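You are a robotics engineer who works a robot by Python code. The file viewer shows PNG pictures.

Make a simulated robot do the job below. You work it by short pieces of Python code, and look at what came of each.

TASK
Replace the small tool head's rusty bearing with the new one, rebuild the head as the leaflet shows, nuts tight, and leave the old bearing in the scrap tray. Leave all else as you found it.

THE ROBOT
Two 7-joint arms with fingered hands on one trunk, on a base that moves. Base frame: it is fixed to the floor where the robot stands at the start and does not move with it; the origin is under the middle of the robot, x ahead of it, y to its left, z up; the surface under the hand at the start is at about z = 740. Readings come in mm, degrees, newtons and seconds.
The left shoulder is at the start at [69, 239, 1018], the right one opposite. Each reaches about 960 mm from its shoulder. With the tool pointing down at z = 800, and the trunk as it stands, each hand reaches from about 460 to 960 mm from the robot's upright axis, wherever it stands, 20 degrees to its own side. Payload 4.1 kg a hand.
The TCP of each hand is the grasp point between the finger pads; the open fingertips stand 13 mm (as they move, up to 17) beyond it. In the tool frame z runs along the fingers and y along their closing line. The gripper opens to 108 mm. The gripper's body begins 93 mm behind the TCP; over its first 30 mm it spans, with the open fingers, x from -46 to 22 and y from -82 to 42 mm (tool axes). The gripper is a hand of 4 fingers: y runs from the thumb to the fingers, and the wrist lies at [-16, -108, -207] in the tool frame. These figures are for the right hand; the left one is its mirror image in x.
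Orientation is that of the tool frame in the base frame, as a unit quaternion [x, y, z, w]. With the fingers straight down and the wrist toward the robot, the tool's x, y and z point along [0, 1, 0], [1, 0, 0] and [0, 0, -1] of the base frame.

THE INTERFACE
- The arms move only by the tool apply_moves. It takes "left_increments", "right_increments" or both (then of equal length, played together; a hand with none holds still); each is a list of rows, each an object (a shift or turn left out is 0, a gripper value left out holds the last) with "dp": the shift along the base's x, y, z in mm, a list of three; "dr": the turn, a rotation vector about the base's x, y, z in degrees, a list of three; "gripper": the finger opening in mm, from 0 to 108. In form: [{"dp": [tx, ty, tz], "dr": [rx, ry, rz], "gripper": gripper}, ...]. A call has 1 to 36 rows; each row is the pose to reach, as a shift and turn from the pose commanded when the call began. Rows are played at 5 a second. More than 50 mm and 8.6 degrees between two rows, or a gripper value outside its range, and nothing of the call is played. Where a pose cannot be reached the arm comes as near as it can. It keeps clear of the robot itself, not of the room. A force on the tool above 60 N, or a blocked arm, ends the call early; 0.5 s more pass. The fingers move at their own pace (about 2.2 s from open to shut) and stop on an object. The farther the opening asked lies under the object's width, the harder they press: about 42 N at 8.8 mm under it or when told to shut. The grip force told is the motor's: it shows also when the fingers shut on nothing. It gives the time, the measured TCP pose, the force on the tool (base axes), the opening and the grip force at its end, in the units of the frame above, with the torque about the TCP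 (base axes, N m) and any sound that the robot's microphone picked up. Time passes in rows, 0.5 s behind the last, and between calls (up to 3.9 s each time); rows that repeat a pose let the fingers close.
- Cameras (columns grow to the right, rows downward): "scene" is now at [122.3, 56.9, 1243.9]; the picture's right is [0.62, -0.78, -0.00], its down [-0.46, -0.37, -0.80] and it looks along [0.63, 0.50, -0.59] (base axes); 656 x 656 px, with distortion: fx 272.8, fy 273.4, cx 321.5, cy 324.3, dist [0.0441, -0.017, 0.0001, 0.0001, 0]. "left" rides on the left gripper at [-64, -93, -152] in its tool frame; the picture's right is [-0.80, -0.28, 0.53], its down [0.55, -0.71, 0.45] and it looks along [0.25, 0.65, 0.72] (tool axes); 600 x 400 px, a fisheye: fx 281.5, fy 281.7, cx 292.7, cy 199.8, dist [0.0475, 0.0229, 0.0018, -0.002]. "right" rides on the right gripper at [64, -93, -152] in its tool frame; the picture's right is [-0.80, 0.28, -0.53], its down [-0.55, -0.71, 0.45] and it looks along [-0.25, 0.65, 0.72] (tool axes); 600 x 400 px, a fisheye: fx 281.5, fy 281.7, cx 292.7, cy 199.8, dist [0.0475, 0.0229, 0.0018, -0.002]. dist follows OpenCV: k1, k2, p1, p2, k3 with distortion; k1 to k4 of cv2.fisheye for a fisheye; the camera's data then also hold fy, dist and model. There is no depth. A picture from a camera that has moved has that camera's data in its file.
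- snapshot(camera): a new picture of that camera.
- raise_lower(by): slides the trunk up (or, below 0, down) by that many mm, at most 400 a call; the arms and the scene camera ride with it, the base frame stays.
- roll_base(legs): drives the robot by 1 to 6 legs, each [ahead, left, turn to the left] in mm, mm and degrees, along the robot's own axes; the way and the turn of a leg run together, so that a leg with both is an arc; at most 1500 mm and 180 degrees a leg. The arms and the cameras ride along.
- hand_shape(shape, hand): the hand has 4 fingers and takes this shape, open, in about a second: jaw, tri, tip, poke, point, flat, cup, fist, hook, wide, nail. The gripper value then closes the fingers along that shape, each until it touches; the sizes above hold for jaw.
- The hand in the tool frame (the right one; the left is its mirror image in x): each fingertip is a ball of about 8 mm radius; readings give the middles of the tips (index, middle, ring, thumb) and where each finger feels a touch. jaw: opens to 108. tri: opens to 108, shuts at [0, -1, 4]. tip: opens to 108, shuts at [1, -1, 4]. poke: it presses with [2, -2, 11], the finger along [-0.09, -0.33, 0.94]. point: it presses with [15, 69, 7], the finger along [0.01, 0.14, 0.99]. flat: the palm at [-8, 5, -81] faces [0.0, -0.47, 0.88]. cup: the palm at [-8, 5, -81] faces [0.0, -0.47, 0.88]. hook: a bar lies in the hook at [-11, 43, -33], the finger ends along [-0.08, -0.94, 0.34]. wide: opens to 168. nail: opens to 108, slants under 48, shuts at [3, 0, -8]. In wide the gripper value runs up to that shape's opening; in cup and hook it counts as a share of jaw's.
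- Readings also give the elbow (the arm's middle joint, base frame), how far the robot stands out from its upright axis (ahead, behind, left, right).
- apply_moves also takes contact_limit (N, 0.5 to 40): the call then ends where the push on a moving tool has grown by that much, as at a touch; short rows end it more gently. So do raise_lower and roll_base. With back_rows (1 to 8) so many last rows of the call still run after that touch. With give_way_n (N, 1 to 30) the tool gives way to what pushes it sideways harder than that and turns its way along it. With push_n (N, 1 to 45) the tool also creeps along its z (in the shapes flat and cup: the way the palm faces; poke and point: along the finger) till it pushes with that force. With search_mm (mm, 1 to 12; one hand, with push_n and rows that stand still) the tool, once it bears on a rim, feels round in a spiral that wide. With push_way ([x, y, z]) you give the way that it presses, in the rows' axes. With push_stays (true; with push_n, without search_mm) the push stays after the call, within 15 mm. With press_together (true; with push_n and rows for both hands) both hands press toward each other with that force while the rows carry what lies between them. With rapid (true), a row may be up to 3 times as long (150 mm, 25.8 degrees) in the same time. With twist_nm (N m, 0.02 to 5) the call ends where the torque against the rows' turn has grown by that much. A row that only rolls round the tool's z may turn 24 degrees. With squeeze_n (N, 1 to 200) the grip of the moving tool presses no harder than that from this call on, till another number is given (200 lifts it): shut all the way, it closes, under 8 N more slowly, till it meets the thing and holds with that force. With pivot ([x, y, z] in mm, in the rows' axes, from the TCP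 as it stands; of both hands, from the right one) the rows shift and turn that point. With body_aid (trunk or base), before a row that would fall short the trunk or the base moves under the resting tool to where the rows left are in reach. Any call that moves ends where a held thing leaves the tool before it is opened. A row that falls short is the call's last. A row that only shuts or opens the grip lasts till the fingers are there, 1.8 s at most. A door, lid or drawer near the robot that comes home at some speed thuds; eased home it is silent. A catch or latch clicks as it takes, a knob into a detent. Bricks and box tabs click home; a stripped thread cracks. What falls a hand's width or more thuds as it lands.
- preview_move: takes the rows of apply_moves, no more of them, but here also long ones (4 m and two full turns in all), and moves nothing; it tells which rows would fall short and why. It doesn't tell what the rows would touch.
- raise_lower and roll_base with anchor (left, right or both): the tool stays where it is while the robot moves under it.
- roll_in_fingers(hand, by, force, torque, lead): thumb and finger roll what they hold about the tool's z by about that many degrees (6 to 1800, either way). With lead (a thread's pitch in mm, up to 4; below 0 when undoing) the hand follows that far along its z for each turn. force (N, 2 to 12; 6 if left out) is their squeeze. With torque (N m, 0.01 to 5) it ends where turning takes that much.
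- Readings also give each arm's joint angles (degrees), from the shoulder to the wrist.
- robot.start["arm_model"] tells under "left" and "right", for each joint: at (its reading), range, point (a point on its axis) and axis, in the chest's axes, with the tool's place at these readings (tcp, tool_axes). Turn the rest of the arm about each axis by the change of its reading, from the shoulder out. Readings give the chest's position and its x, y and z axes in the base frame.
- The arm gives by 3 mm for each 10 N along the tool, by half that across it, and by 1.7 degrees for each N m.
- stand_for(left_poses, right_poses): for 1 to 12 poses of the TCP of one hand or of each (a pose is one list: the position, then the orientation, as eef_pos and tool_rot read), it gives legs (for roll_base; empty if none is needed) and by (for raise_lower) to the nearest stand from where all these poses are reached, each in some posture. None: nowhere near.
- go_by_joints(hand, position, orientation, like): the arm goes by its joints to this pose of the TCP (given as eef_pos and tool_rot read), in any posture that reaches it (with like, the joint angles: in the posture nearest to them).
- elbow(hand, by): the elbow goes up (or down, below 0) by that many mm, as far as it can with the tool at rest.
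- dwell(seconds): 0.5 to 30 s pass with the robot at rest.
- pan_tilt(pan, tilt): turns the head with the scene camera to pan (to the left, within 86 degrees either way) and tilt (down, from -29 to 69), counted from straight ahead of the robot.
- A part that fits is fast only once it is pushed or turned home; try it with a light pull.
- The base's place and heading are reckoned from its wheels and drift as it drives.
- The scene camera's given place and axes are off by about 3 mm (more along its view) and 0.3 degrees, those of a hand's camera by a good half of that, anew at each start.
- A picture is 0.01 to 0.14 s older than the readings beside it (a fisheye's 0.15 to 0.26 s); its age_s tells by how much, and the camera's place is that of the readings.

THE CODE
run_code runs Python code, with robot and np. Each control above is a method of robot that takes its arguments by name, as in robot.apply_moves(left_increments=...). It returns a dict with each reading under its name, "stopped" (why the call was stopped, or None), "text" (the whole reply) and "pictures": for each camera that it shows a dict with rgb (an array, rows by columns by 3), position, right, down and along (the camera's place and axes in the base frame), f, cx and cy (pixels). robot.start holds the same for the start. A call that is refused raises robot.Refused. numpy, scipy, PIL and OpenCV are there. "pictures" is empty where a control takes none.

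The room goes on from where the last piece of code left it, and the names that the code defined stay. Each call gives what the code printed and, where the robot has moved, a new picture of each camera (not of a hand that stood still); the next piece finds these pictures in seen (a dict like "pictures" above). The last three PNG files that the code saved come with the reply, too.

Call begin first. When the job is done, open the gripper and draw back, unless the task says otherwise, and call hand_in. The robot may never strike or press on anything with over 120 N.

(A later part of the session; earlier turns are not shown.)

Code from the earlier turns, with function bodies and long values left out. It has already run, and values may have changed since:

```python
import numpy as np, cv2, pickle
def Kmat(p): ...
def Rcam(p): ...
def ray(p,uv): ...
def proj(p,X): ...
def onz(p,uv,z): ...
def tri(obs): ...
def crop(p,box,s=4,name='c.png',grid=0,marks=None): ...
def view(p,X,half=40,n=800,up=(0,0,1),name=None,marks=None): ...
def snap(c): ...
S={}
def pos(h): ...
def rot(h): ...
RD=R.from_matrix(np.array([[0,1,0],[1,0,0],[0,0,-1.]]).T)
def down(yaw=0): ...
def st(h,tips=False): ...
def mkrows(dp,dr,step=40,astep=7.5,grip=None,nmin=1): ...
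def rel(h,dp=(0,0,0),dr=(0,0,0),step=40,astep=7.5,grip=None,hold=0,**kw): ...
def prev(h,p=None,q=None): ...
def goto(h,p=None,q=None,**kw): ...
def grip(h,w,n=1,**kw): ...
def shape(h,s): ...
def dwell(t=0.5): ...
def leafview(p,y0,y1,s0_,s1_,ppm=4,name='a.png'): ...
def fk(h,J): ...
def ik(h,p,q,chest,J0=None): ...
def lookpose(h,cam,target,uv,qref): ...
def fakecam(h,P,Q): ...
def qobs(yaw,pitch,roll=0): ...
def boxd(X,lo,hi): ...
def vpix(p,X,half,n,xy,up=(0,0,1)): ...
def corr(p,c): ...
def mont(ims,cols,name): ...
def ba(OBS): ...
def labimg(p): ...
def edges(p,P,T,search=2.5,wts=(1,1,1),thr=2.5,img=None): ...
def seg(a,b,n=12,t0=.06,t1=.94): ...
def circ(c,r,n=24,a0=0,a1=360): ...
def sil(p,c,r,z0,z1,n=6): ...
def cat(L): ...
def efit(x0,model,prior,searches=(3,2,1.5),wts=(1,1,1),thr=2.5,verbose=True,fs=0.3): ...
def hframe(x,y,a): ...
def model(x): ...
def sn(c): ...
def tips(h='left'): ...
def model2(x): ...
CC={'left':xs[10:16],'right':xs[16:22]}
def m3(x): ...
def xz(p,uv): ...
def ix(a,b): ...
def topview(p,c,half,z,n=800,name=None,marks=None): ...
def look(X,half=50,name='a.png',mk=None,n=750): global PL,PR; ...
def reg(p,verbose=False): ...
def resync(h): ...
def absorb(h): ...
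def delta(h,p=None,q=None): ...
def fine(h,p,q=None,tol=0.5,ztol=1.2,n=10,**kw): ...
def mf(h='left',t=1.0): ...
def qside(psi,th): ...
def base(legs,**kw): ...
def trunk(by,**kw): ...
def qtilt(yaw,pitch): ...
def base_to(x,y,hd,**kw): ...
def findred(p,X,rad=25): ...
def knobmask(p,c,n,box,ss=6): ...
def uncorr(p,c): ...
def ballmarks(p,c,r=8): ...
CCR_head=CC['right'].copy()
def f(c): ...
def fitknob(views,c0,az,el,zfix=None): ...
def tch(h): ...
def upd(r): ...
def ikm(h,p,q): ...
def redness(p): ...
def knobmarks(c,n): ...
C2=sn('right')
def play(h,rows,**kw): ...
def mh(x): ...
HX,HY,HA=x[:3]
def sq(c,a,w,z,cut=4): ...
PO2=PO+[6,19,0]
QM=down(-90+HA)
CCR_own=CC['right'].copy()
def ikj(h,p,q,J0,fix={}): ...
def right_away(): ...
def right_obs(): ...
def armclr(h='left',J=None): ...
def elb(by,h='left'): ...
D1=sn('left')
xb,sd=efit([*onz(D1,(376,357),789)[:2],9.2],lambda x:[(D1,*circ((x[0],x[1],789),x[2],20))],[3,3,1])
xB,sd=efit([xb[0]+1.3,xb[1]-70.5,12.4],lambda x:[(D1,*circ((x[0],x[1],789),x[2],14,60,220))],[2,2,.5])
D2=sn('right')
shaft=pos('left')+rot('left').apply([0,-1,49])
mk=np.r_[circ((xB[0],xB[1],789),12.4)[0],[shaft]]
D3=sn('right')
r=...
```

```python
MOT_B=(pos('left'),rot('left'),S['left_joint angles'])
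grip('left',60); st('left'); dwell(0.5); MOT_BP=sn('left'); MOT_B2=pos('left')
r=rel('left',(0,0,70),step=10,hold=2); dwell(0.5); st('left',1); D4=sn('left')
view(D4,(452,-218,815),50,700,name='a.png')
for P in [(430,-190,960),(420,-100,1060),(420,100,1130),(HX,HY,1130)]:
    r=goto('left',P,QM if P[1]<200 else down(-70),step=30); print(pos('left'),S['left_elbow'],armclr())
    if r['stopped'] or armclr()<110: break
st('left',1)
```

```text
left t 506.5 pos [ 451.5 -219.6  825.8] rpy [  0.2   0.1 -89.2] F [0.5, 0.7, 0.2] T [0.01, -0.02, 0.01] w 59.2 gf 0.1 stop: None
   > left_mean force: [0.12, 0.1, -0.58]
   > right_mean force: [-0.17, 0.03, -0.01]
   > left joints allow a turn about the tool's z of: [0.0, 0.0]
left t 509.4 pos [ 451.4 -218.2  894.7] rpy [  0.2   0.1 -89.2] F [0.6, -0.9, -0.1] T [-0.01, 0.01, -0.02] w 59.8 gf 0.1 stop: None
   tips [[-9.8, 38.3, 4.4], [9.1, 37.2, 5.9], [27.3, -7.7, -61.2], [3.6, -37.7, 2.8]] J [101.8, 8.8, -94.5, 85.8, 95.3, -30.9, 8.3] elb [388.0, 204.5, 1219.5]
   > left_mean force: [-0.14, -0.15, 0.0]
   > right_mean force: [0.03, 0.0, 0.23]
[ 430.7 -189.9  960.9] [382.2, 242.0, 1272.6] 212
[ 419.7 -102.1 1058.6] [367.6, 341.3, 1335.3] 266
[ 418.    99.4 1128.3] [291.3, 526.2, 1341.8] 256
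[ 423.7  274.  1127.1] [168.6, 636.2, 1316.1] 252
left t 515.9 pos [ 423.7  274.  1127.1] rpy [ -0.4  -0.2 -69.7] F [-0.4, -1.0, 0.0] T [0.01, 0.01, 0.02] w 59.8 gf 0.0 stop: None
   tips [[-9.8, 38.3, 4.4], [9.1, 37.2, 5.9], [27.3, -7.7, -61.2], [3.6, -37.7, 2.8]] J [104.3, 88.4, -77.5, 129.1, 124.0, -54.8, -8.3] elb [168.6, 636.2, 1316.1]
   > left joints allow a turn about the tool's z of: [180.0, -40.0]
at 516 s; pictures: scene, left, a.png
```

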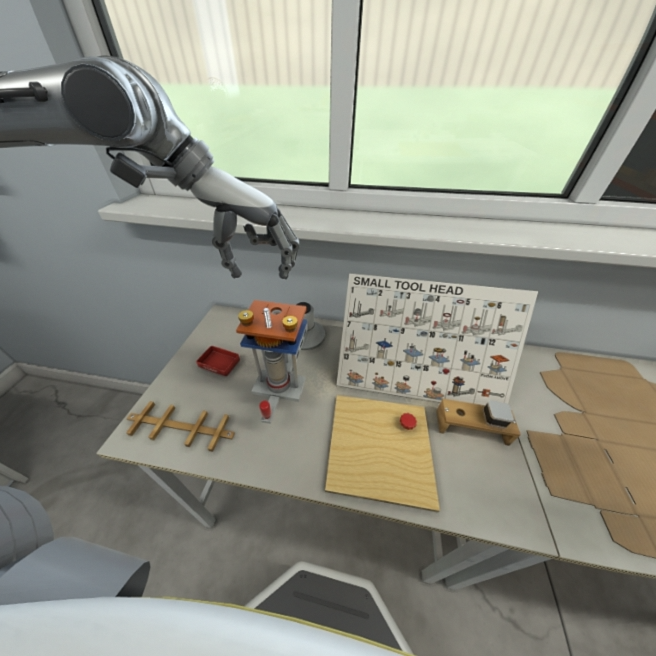

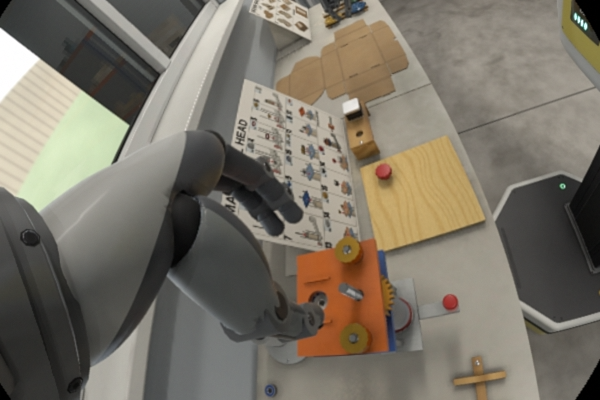

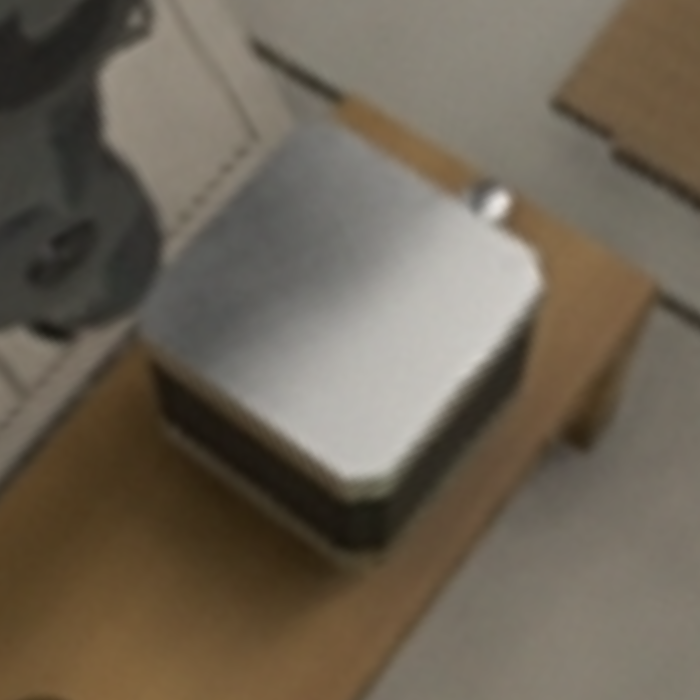

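```python
r=goto('right',(400,-400,1000),down(-25)); st('right',1)
right_obs(); st('right',1)
shape('left','tip'); grip('left',40)
def reghead(views,x0=None,nuts=(1,-1),verbose=True):
    for v in views: labimg(v)
    def m(x):
        H=hframe(*x[:3]); zt=x[3]; FL,FR,BL,BR=H(-25.4,59,zt),H(-25.4,-59,zt),H(72.8,59,zt),H(72.8,-59,zt)
        return [(p,*cat([seg(FL,FR,16),seg(FL,BL,10,.5,.94),seg(FR,BR,10,.55,.94),seg(BL,BR,10)]+[circ(H(0,s*44.6,zt+20.4),13.9,20) for s in nuts])) for p in views]
    x,sd=efit([HX,HY,HA,1006.5],m,[5,5,3,2],verbose=verbose); return x
W=[]
for P,y in [((HX+50,HY+40,1110),-30),((HX+50,HY+14,1110),-60),((HX+50,HY+50,1090),0),((HX+40,HY+30,1080),-30)]:
    goto('left',P,down(y),hold=2); dwell(0.5); W.append(sn('left')); print(y,reghead(W[-1:]),S['left_joint angles'],S['left_elbow'])
print(reghead(W))
```

```text
right t 517.7 pos [ 402.5 -398.9  998.2] rpy [ -0.3  -0.3 -25.2] F [0.6, -0.6, -1.0] T [-0.01, 0.0, 0.0] w 10.2 gf 0.1 stop: None
   tips [[0.9, 13.6, 3.4], [-9.5, -4.1, -50.9], [-26.6, -8.3, -60.4], [0.1, -14.0, 2.5]] J [114.2, 113.8, -114.7, 121.1, -108.9, 61.2, -120.8] elb [7.9, -519.3, 1273.0]
   > right joints allow a turn about the tool's z of: [320.0, -30.0]
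right t 523.5 pos [435.5 147.2 991.4] rpy [  9.2 -34.7   4.2] F [-0.6, 0.4, -0.5] T [-0.03, 0.03, 0.03] w 10.2 gf 0.0 stop: None
   > left_mean force: [0.25, -0.15, 0.48]
   > right_mean force: [0.38, 0.45, 0.12]
   > right joints allow a turn about the tool's z of: [100.0, -170.0]
right t 523.5 pos [435.5 147.2 991.4] rpy [  9.2 -34.7   4.2] F [-0.6, 0.4, -0.5] T [-0.03, 0.03, 0.03] w 10.2 gf 0.0 stop: None
   tips [[0.9, 13.6, 3.4], [-9.5, -4.1, -50.9], [-26.6, -8.3, -60.4], [0.1, -14.0, 2.5]] J [112.4, 24.7, -96.7, 131.6, -148.3, 98.8, -44.6] elb [373.8, -125.4, 1318.5]
   > left_mean force: [0.25, -0.15, 0.48]
   > right_mean force: [0.38, 0.45, 0.12]
   > right joints allow a turn about the tool's z of: [100.0, -170.0]
n/med res [(85, 0.2)]
-30 [ 425.4  276.     1.  1007. ] [105.4, 90.1, -87.3, 135.1, 88.5, -54.1, 43.6] [155.3, 641.3, 1313.2]
n/med res [(85, 0.23)]
-60 [ 424.5  275.6    1.2 1005.7] [103.8, 85.8, -82.6, 125.2, 114.9, -51.5, 0.0] [181.8, 628.6, 1313.9]
n/med res [(85, 0.14)]
0 [ 425.2  275.8    1.  1007.5] [107.2, 86.6, -92.4, 140.5, 71.9, -68.9, 82.7] [177.9, 628.9, 1318.3]
n/med res [(77, 0.19)]
-30 [ 426.1  275.4    1.  1006.3] [103.8, 89.6, -89.9, 138.4, 82.2, -51.9, 48.2] [163.7, 642.8, 1306.5]
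n/med res [(85, 0.23), (80, 0.63), (84, 0.2), (83, 0.49)]
[ 425.2  275.9    1.  1007.2]
at 536 s; pictures: scene, right, left
```

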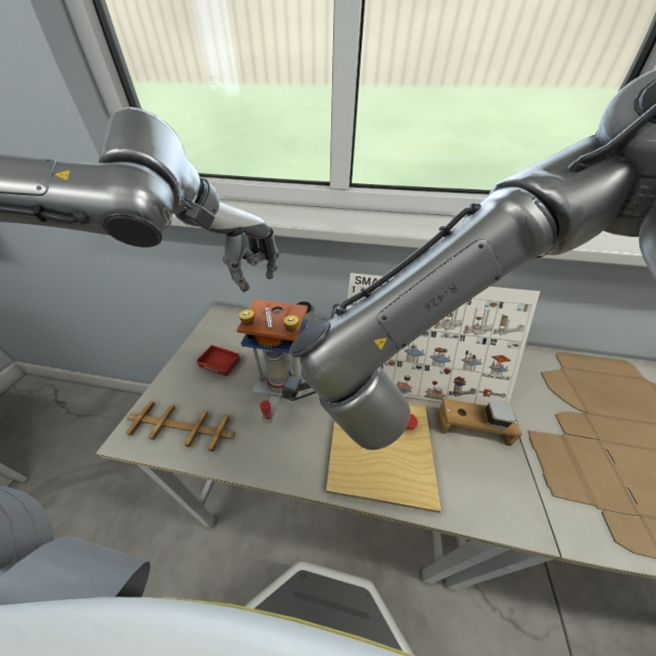

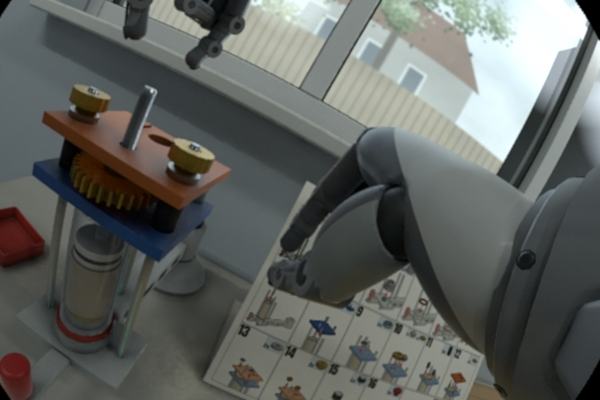

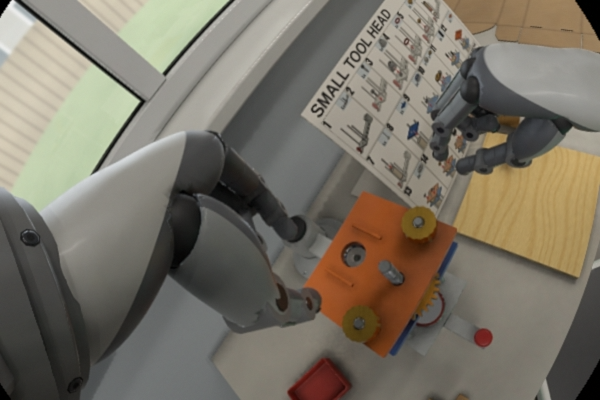

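```python
HX,HY,HA,ZT=425.4,275.7,1.05,1006.6; H=hframe(HX,HY,HA)
# register the side camera to the head, and measure the blue plate
pr_=sn('right'); labimg(pr_)
def blue(x=(25.4,59,72.8,967.5)):
    f,w,b,z=x; FL,FR,BR=H(-f,w,z),H(-f,-w,z),H(b,-w,z); dz=np.array([0,0,-8.])
    return cat([seg(FL,FR,14),seg(FL+dz,FR+dz,14),seg(FR+dz,BR+dz,8),seg(FL,FL+dz,3,.25,.75),seg(BR,BR+dz,3,.25,.75),seg(FL,H(b,w,z),3,.02,.1)])
def orange():
    FL,FR,BL,BR=H(-25.4,59,ZT),H(-25.4,-59,ZT),H(72.8,59,ZT),H(72.8,-59,ZT); dz=np.array([0,0,-8.])
    return cat([seg(FL,FR,16),seg(FR,BR,8),seg(FL+dz,FR+dz,16),seg(FR+dz,BR+dz,8),seg(FL,FL+dz,3,.25,.75),seg(BR,BR+dz,3,.25,.75),seg(FL,BL,3,.03,.12),seg(BL,BR,4,.88,.97)])
def m(x):
    p=corr(pr_,x[:6]); return [(p,*cat([orange(),blue(x[6:10]),sil(p,(HX,HY),4.8,1012,1036,8)]+[sil(p,H(0,s*44.6,0),13.9,1018.5,1024.5,4) for s in(1,-1)]))]
x,sd=efit([0]*6+[25.4,59,72.8,967.5],m,[2,2,1,.15,.15,.15,.5,.5,2,2]); print(x.round(2).tolist()); BLUE=x[6:10]; RC=x[:6]
_sn=sn
def sn(c):
    p=_sn(c); return corr(p,RC) if c=='right' and np.linalg.norm(pos('right')-PO2)<15 else p
NL,NR=H(0,44.6,0)[:2],H(0,-44.6,0)[:2]
QN=down(-50); OFF=np.array([0.4,-0.8,3.7])
def tcp_for(xy,z,Q,off=OFF): return np.array([xy[0],xy[1],z])-Q.apply(off)
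goto('left',tcp_for(NL,1065,QN),QN,step=15)
r=goto('left',tcp_for(NL,1022,QN),QN,step=4,contact_limit=4); fine('left',tcp_for(NL,1022,QN),QN,tol=0.4); st('left',1)
grip('left',0,squeeze_n=4); grip('left',0,n=5); st('left',1)
look((*NL,1025),40)
```

```text
n/med res [(117, 0.13)]
[0.07, -1.03, -1.1, -0.16, -0.1, 0.05, 25.46, 59.2, 72.19, 967.34]
left t 543.6 pos [ 424.9  320.  1026.6] rpy [ -0.1   0.  -49.9] F [0.1, 0.3, 0.6] T [-0.03, 0.02, -0.01] w 39.5 gf 0.1 stop: None
   tips [[-0.2, 28.3, 5.0], [9.7, -4.1, -50.9], [27.3, -7.7, -61.2], [3.0, -28.3, 3.8]] J [97.9, 94.8, -92.2, 141.5, 90.8, -41.2, 20.0] elb [135.1, 656.4, 1292.9]
   > left joints allow a turn about the tool's z of: [210.0, -10.0]
left t 546.6 pos [ 424.9  319.9 1026.6] rpy [ -0.2   0.1 -50. ] F [0.0, 0.0, -0.3] T [-0.03, -0.04, -0.01] w 23.0 gf 4.2 stop: None
   tips [[-0.5, 18.1, 5.7], [9.8, -4.0, -58.8], [27.4, -6.3, -67.8], [1.5, -22.6, 2.9]] J [97.9, 94.8, -92.3, 141.5, 90.8, -41.1, 20.0] elb [135.1, 656.4, 1292.9]
   > left_mean force: [0.17, -0.08, 0.59]
   > left_touch: [[0.0, 13.2, 5.1], -, -, [0.9, -15.2, 3.4]]
   > right_mean force: [-0.1, -0.07, 0.11]
   > left joints allow a turn about the tool's z of: [210.0, -10.0]
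at 547 s; pictures: scene, left, a.png
```

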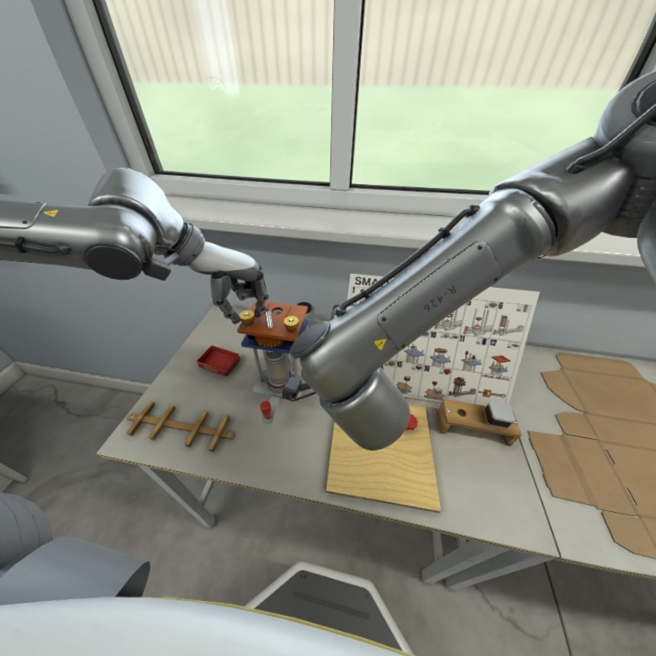

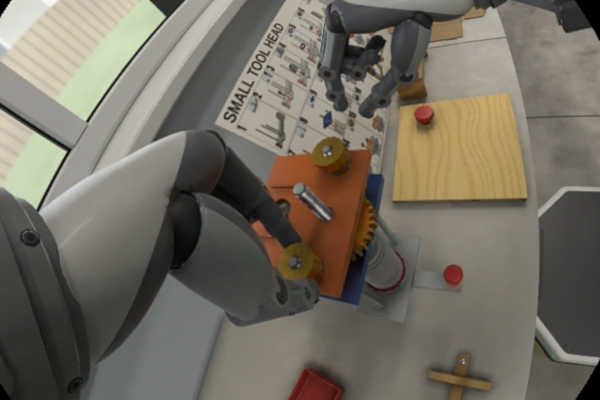

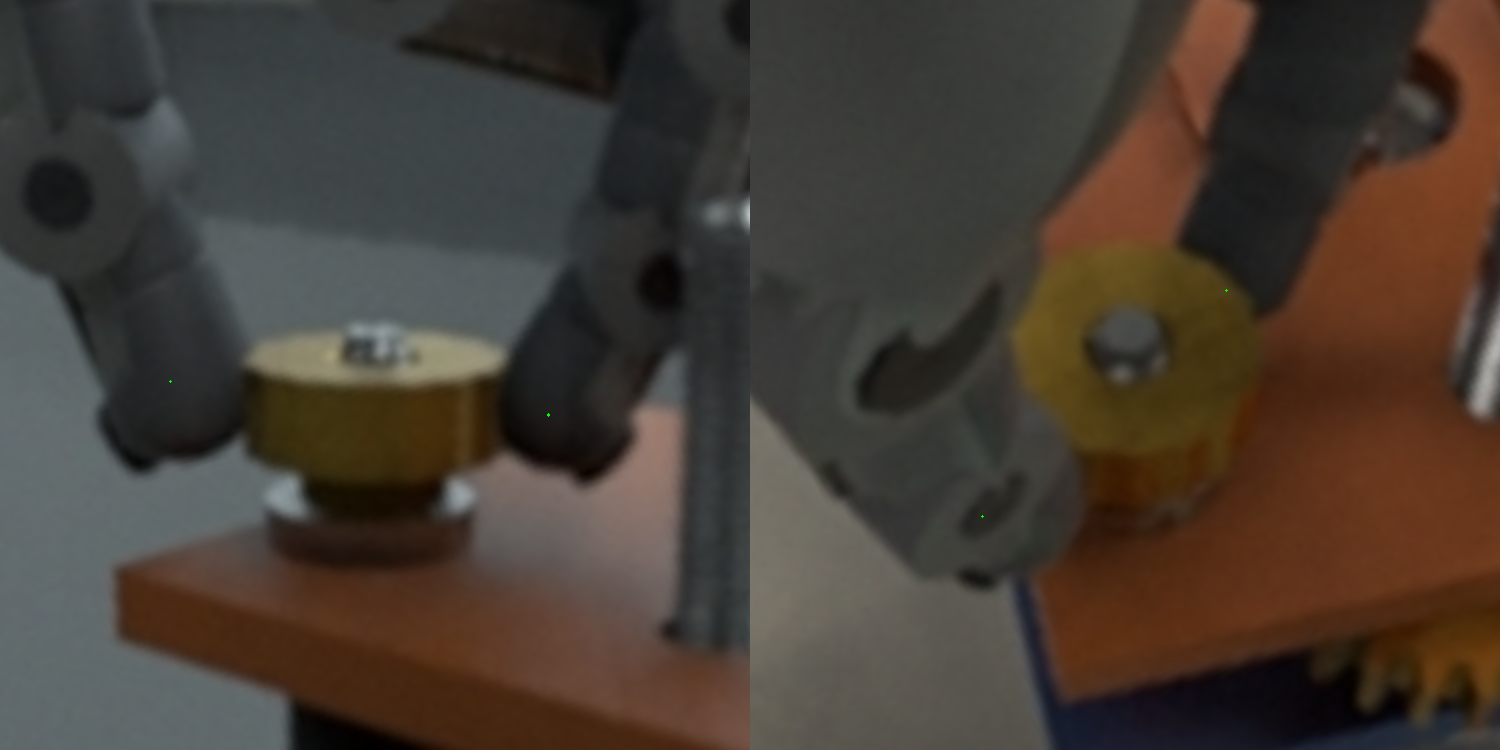

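```python
grip('left',36); rel('left',(0,0,-1.6),hold=2); st('left')
N0=sn('right')
def roll(by,**kw):
    r=upd(robot.roll_in_fingers(hand='left',by=by,**kw)); resync('left'); st('left'); return r
r=roll(-180,force=8)
look((*NL,1025),40)
```

```text
left t 549.3 pos [ 425.1  318.9 1024.9] rpy [ -0.2   0.1 -50. ] F [0.8, -0.4, -0.1] T [0.02, 0.0, 0.01] w 34.4 gf 0.0 stop: None
   > left_mean force: [0.35, 0.0, 0.03]
   > right_mean force: [0.2, 0.49, -0.14]
   > left joints allow a turn about the tool's z of: [210.0, -10.0]
left t 576.7 pos [ 424.   320.5 1023.7] rpy [ -0.3  -0.4 129.8] F [-0.3, -0.4, 0.2] T [0.01, -0.01, 0.01] w 31.2 gf 0.1 stop: None
   > left_mean force: [-0.56, 0.01, -0.1]
   > right_mean force: [0.11, 0.14, 0.13]
   > fingers rolled: -180.0
   > strokes: 3
at 577 s; pictures: scene, left, a.png
```

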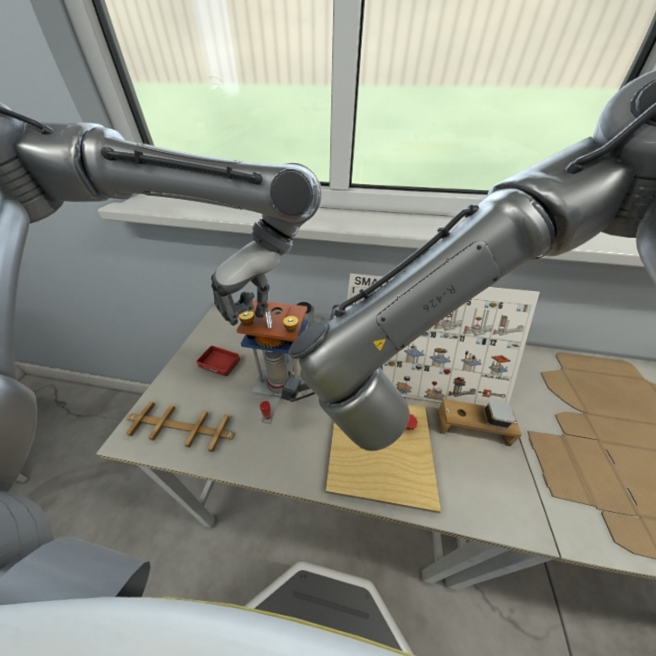

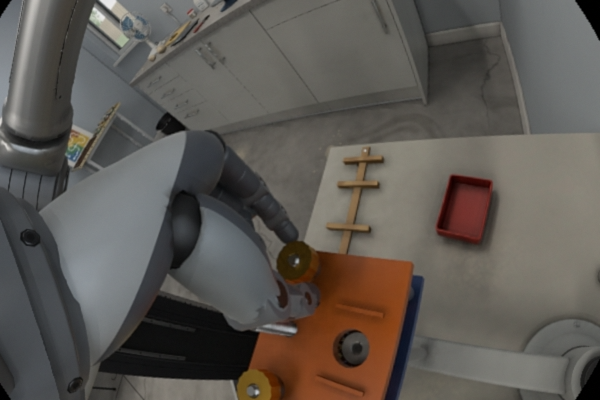

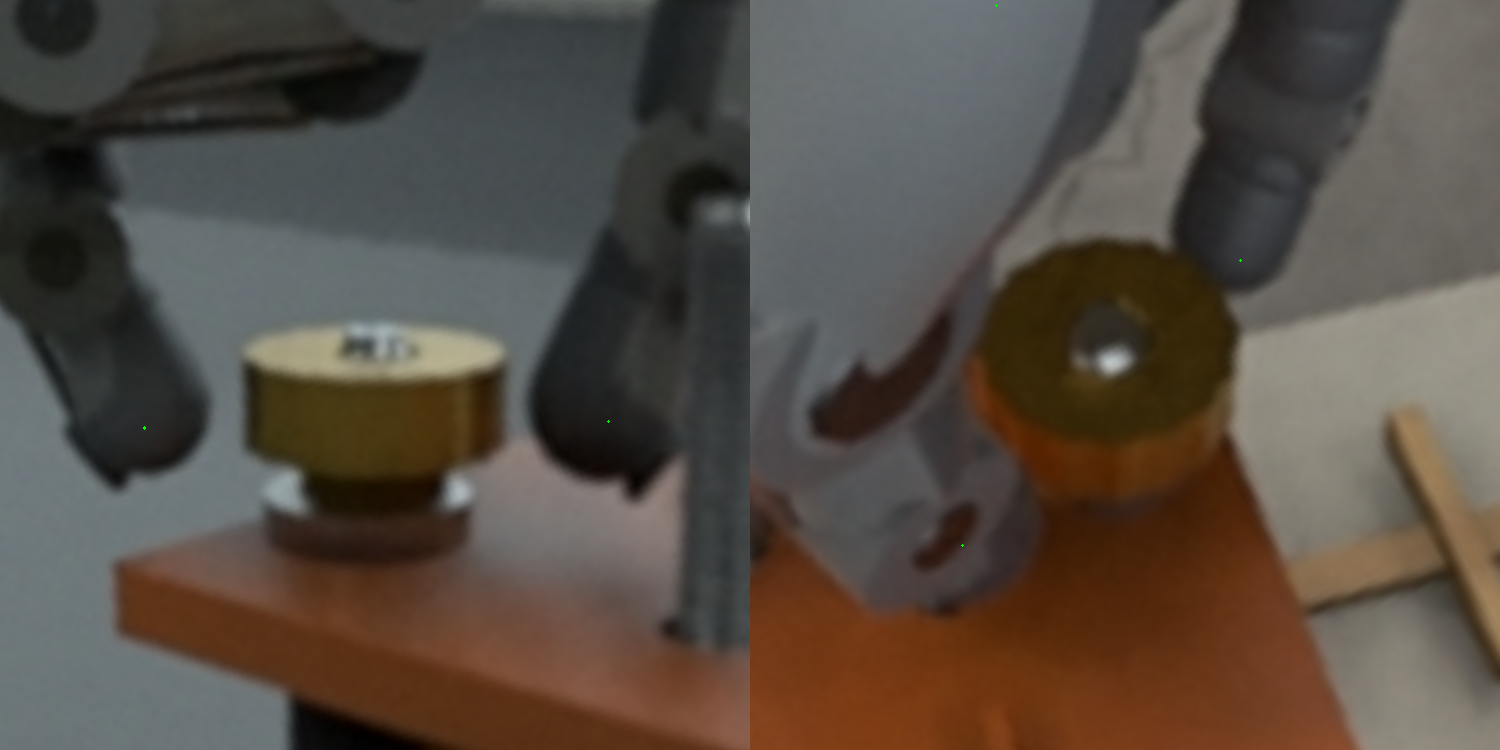

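```python
print(S['left_joint angles'],S['left_elbow'],armclr(),S['chest position'],S['chest axes'])
def regR(p,verbose=False):
    labimg(p)
    def m(x):
        q=dict(p); q['position']=p['position']+x; return [(q,*blue(BLUE))]
    x,sd=efit([0,0,0],m,[1,1,1],searches=(2.5,1.5),verbose=verbose); q=dict(p); q['position']=p['position']+x; q['shift']=x; return q
def nutz(p,xy,z0):
    def m(x): return [(p,*cat([circ((*xy,x[0]),13.9,10,-10,80),circ((*xy,x[0]),13.9,10,170,260),circ((*xy,x[0]-10.4),13.9,8,175,255)]))]
    return efit([z0],m,[5],searches=(2,1.2),verbose=False)[0][0]
N0r=regR(N0); N1=regR(sn('right')); print(N0r['shift'],N1['shift'])
for p in(N0r,N1): print('nut tops',round(nutz(p,NL,1027),2),round(nutz(p,NR,1027),2))
mont([view(p,(*NL,1015),25,700) for p in(N0r,N1)],2,'a.png')
print(reghead([sn('left')],nuts=(1,)))
```

```text
[99.4, 60.1, -82.4, 119.2, 124.3, -114.9, -149.3] [317.0, 521.8, 1291.8] 148 [-67.4, 83.0, 1144.5] [[1.0, -0.0039, -0.0041], [0.0039, 1.0, -0.0011], [0.0041, 0.0011, 1.0]]
[ 0.3  0.1 -0.2] [ 0.5  0.2 -0.6]
nut tops 1026.88 1027.02
nut tops 1027.17 1026.77
n/med res [(22, 0.26)]
[ 428.2  274.4    1.5 1006.7]
at 577 s; pictures: a.png
```

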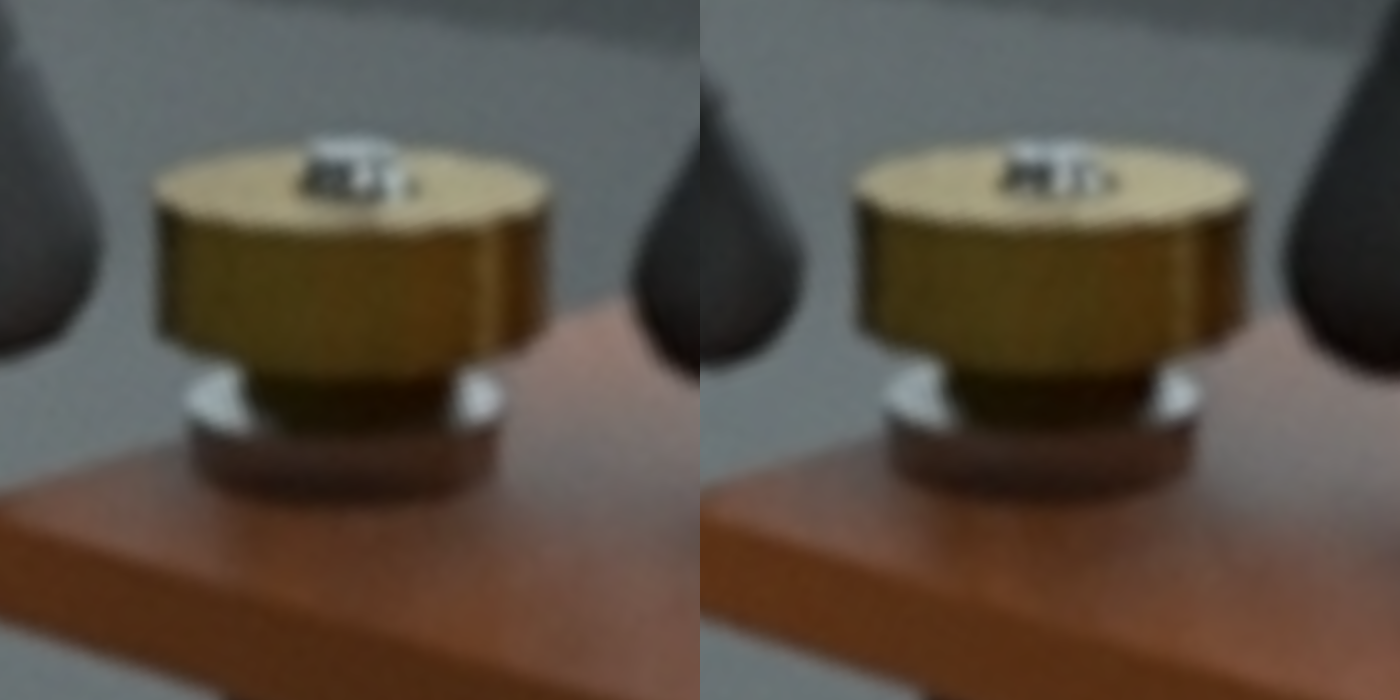

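```python
def yaw(h='left'): return (rot(h)*RD.inv()).as_euler('zyx',degrees=True)[0]
goto('left',tcp_for(NL,1021.5,down(135)),down(135),hold=2); st('left',1)
grip('left',0,squeeze_n=8); grip('left',0,n=2); st('left')
for i in range(7):
    rows=[{'dr':[0,0,7.5]},{'dr':[0,0,15]}]
    r=play('left',rows,twist_nm=0.5); print(round(yaw(),1),pos('left'),S['left_ft_force'],S['left_wrist_torque'],S['left_gripper_width'],tch('left'),r['stopped'])
    if r['stopped']: break
dwell(0.5); N2=regR(sn('right')); print('nut tops',round(nutz(N2,NL,1027.3),2),round(nutz(N2,NR,1027),2)); st('left',1)
mont([view(p,(*NL,1015),25,700) for p in(N1,N2)],2,'a.png')
```

```text
left t 577.5 pos [ 424.3  320.7 1026.8] rpy [  0.2   0.2 135. ] F [0.3, -0.1, 0.4] T [0.0, 0.0, 0.0] w 31.2 gf 0.0 stop: None
   tips [[0.5, 24.1, 4.8], [10.0, -4.1, -51.0], [27.4, -8.5, -60.8], [2.6, -25.3, 2.7]] J [101.9, 60.5, -85.7, 117.4, 126.9, -112.1, -147.5] elb [313.3, 523.0, 1306.5]
   > left_mean force: [-0.24, -0.08, -0.05]
   > right_mean force: [0.47, 0.11, 0.31]
   > left joints allow a turn about the tool's z of: [30.0, -180.0]
left t 579.3 pos [ 424.1  320.8 1026.8] rpy [  0.1   0.2 134.9] F [-2.0, 0.7, -0.5] T [-0.02, 0.02, -0.01] w 21.3 gf 8.5 stop: None
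   > left_mean force: [-1.03, 0.38, 0.21]
   > left_touch: [[0.5, 13.5, 5.2], -, -, [0.4, -14.3, 3.8]]
   > right_mean force: [0.1, 0.08, 0.03]
   > left joints allow a turn about the tool's z of: [30.0, -180.0]
150.3 [ 424.1  320.8 1026.9] [-2.5, -0.3, 0.3] [0.03, 0.0, -0.05] 21.2 [[0.9, 13.2, 5.8], [0.1, -13.9, 2.5]] None
165.0 [ 423.8  320.5 1026.6] [-1.9, 0.5, 0.2] [0.01, 0.04, -0.07] 22.1 [[0.8, 13.5, 4.9], [-0.9, -13.6, 3.6]] None
-179.7 [ 424.4  320.6 1027. ] [-1.5, 0.3, -0.1] [-0.01, 0.04, -0.03] 21.5 [[1.3, 12.7, 4.1], [-1.1, -13.6, 2.7]] None
-164.6 [ 424.4  320.3 1027. ] [-3.5, -0.3, 0.3] [0.01, 0.0, -0.02] 22.2 [[0.3, 13.1, 4.9], [-0.9, -13.6, 3.1]] None
-149.8 [ 424.7  320.5 1027. ] [-4.4, 0.2, 0.1] [-0.01, 0.05, -0.02] 21.9 [[1.0, 14.8, 4.6], [-0.8, -14.5, 2.7]] None
-135.0 [ 424.2  320.3 1026.3] [-2.7, 0.5, -0.1] [-0.01, 0.05, -0.03] 22.8 [[1.3, 12.1, 4.0], [0.2, -14.0, 3.0]] None
-119.7 [ 424.2  320.6 1026.4] [-1.3, -2.1, 0.3] [0.0, -0.02, -0.03] 22.3 [[1.1, 12.7, 3.7], [0.1, -14.3, 4.3]] None
nut tops 1027.66 1026.78
left t 585.9 pos [ 424.2  320.4 1026.3] rpy [   0.1   -0.2 -119.8] F [-1.4, -1.0, 0.9] T [0.03, -0.02, -0.04] w 22.8 gf 7.6 stop: None
   tips [[-0.5, 18.1, 3.3], [8.7, -1.6, -63.7], [27.9, -3.7, -71.4], [1.2, -20.1, 2.9]] J [109.2, 78.5, -100.9, 113.1, 148.9, -68.3, -80.4] elb [219.9, 597.6, 1329.6]
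   > left_mean force: [-1.31, -1.56, 0.1]
   > left_touch: [[1.0, 13.0, 3.9], -, -, [0.2, -14.3, 3.6]]
   > right_mean force: [0.18, 0.18, -0.16]
at 586 s; pictures: scene, left, a.png
```

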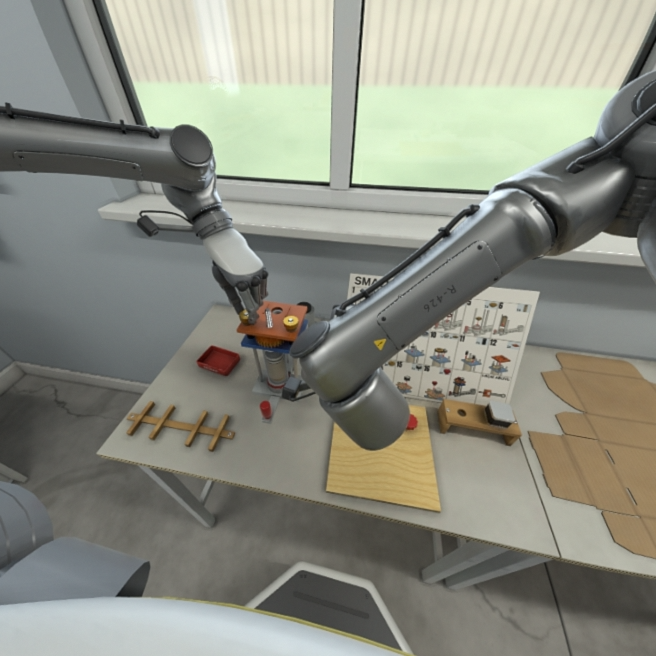

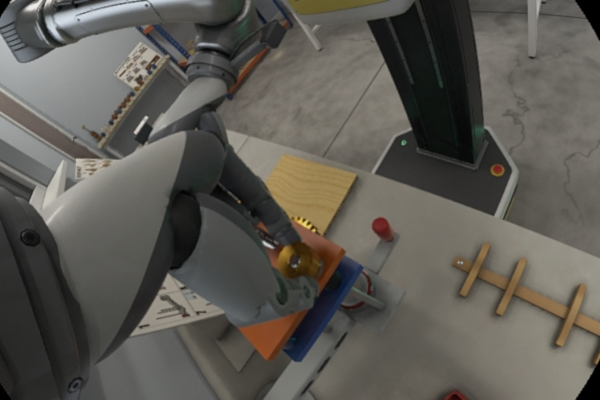

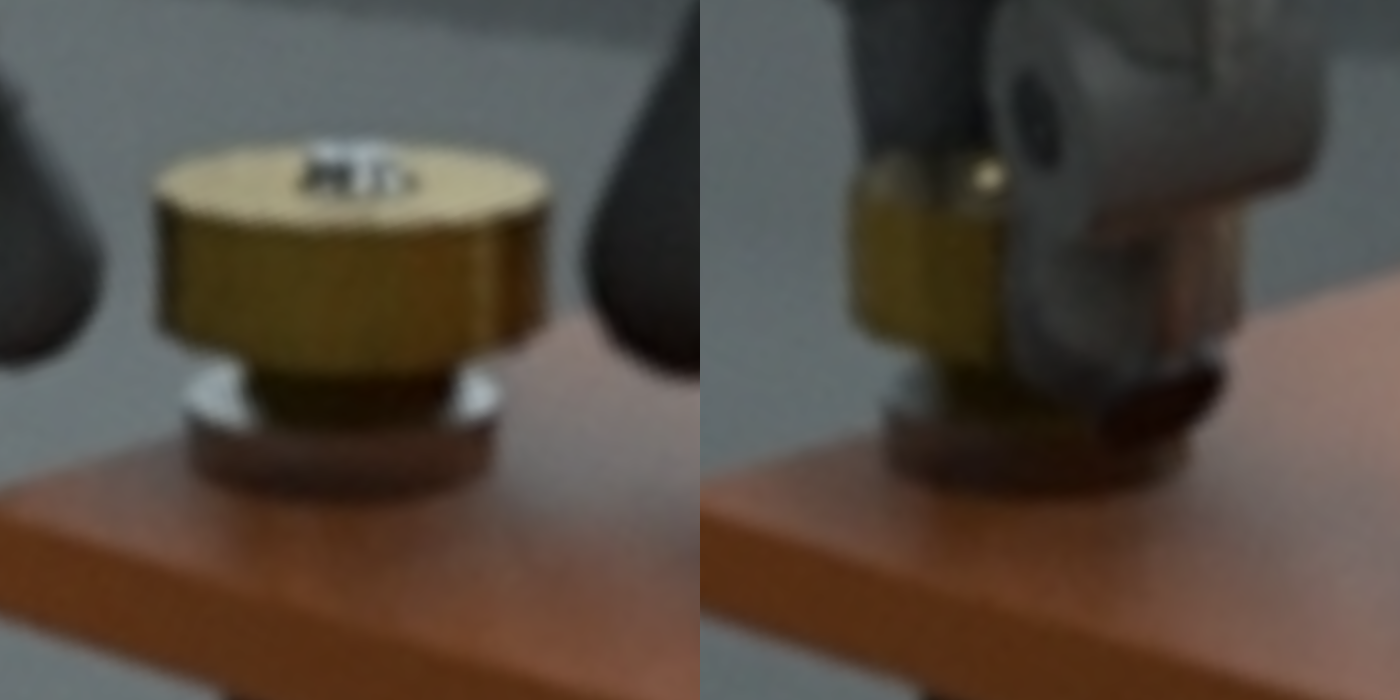

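```python
def turn(dyaw,dz=0,step=15,hold=1,**kw):
    n=int(np.ceil(abs(dyaw)/step)); rows=[{'dr':[0,0,dyaw*i/n],'dp':[0,0,dz*i/n]} for i in range(1,n+1)]
    return play('left',rows+[rows[-1]]*hold,free=False,**kw)
def wrap(a): return (a+180)%360-180
def nutz(p,xy,z0):
    def m(x): return [(p,*cat([circ((*xy,x[0]),13.9,10,-10,80),circ((*xy,x[0]),13.9,10,170,260),circ((*xy,x[0]-10.4),13.9,8,175,255)]))]
    return efit([z0],m,[5],searches=(2,1.2),verbose=False)[0][0]
def undo_stroke(xy,zn,y0,y1,sq=6,pull=True):
    grip('left',34)
    turn(wrap(y0-yaw()) if abs(y0-y1)<170 else y0-y1,hold=0)
    goto('left',tcp_for(xy,zn-5.5,down(y0),[0,0,3.7]),down(y0),hold=2); dwell(0.5)
    global PRN
    PRN=regR(sn('right')); zn=nutz(PRN,NXY,zn+0.4)
    grip('left',0,squeeze_n=sq); grip('left',0,n=2); f0=np.array(S['left_mean force']); t0=tch('left')
    r=turn(y1-y0,hold=2,twist_nm=0.4); f1=np.array(r.get('left_mean force',r['left_ft_force'])); tq=S['left_wrist_torque'][2]
    fp=None
    if pull:
        z0=pos('left')[2]; r2=rel('left',(0,0,2.2),hold=2,free=False); fp=r2['left_mean force'][2]; dz=pos('left')[2]-z0
    print('zn %.2f'%zn,'F0',f0,'F1',f1,'tq',tq,'w',S['left_gripper_width'],'pull',fp,'dz %.1f'%dz if pull else '',t0,r['stopped'])
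    return zn,fp
NXY=NL; zn=1027.6; xyL=NL+[-1.0,0]
resync('left')
for k in range(4):
    zn,fp=undo_stroke(xyL,zn,-228,-116)
    if fp>-1.0: break
view(PRN,(*NL,1018),25,700,name='a.png')
```

```text
zn 1027.46 F0 [-0.3  0.7  0.1] F1 [ 1.1 -3.1  0.1] tq -0.05 w 20.5 pull -3.38 dz 0.7 [[0.8, 13.1, 5.8], [0.0, -15.1, 3.9]] None
zn 1028.43 F0 [-1.5  1.3 -0.1] F1 [ 1.6 -2.  -0.3] tq -0.02 w 21.6 pull -3.23 dz 1.0 [[0.6, 14.0, 5.3], [-0.1, -14.0, 2.9]] None
zn 1028.96 F0 [-1.   0.3 -0. ] F1 [ 1.4 -2.5  0. ] tq 0.0 w 21.3 pull -3.49 dz -2.1 [[0.2, 13.3, 5.9], [0.1, -14.1, 2.6]] None
zn 1029.28 F0 [-0.6  0.2  0.3] F1 [ 2.  -2.5  0.2] tq -0.02 w 20.4 pull -1.82 dz 0.5 [[-1.4, 11.5, 4.7], [1.6, -13.1, 2.5]] None
at 629 s; pictures: scene, left, a.png
```

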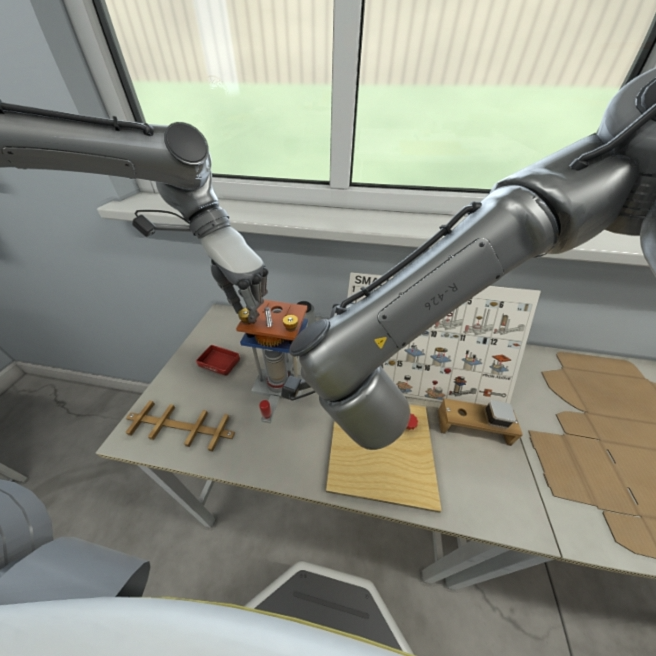

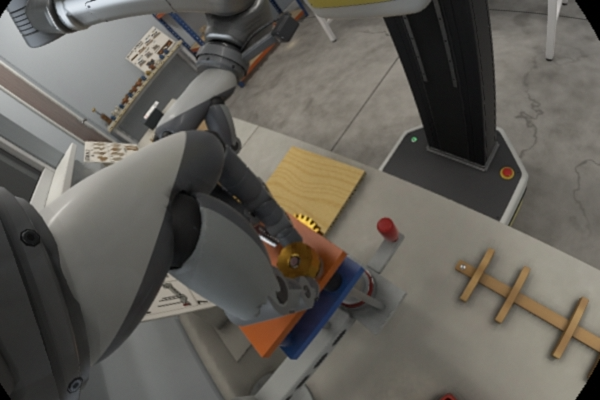

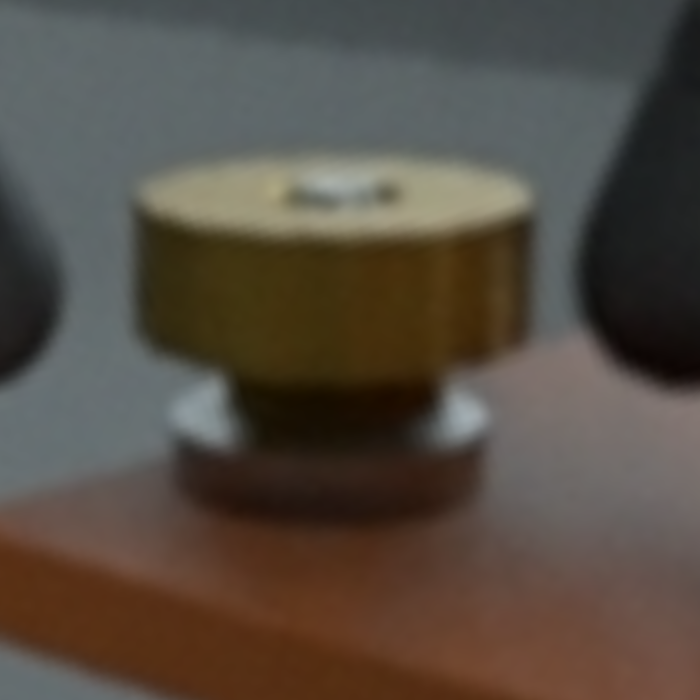

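```python
def undo_stroke(xy,zn,y0,y1,sq=6):
    grip('left',34)
    turn(wrap(y0-yaw()) if abs(y0-y1)<170 else y0-y1,hold=0)
    goto('left',tcp_for(xy,zn-5.0,down(y0),[0,0,3.7]),down(y0),hold=2); dwell(0.5)
    global PRN
    PRN=regR(sn('right')); zn=nutz(PRN,NXY,zn+0.6)
    grip('left',0,squeeze_n=sq); grip('left',0,n=2); f0=np.array(S['left_mean force']); t0=tch('left')
    r=turn(y1-y0,hold=2,twist_nm=0.4); f1=np.array(r.get('left_mean force',r['left_ft_force'])); tq=S['left_wrist_torque'][2]
    fps=[]; z0=pos('left')[2]
    for j in range(3):
        r2=rel('left',(0,0,2.0),hold=3,free=False); fps.append(r2['left_mean force'][2])
        if fps[-1]<-1.5: break
    free=fps[-1]>=-1.5
    print('zn %.2f'%zn,'F0',f0,'F1',f1,'tq',tq,'w',S['left_gripper_width'],'pull',fps,'dz %.1f'%(pos('left')[2]-z0),t0,r['stopped'])
    return zn,free or bool(r['stopped'])
xyL=NL+[-0.5,-0.5]
for k in range(8):
    zn,free=undo_stroke(xyL,zn,-228,-116)
    if free: break
mont([view(PRN,(*NL,1022),25,700),view(regR(sn('right')),(*NL,1022),25,700)],2,'a.png')
```

```text
zn 1029.76 F0 [ 0.8 -0.8  0.1] F1 [ 1.3  0.3 -0.2] tq 0.0 w 23.1 pull [-2.26] dz 1.6 [[-0.4, 13.6, 4.1], [0.6, -13.7, 3.2]] None
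zn 1030.30 F0 [ 0.5 -0.3  0. ] F1 [1.3 0.7 0.6] tq -0.03 w 20.5 pull [-3.23] dz 1.0 [[-0.9, 13.8, 3.9], [1.5, -12.4, 3.7]] None
zn 1030.58 F0 [-1.  -0.1 -0.1] F1 [ 0.9 -0.5 -0.4] tq -0.01 w 22.2 pull [-2.61] dz 0.5 [[-0.6, 14.0, 5.2], [0.5, -14.0, 4.3]] None
zn 1030.96 F0 [-1.8  0.1  0.1] F1 [ 1.3 -0.4  0.3] tq -0.03 w 20.6 pull [-2.79] dz 1.9 [[-1.5, 12.8, 5.2], [0.6, -13.5, 2.5]] None
zn 1031.39 F0 [-1.4 -0.4 -0. ] F1 [ 1.7 -1.2  0.4] tq -0.04 w 22.6 pull [-2.76] dz 3.0 [[-0.5, 12.4, 5.7], [1.0, -12.9, 2.7]] None
zn 1031.67 F0 [-0.6  0.8  0.1] F1 [ 1.7 -1.4  0. ] tq -0.04 w 21.8 pull [-2.71] dz -0.3 [[0.6, 12.9, 4.0], [1.5, -14.0, 2.9]] None
zn 1032.14 F0 [-0.9  0.3  0.3] F1 [ 0.7 -0.9 -0.1] tq 0.01 w 21.5 pull [-0.31, -0.61, -0.58] dz 4.1 [[0.2, 12.3, 4.1], [0.7, -13.5, 3.1]] None
at 706 s; pictures: scene, left, a.png
```

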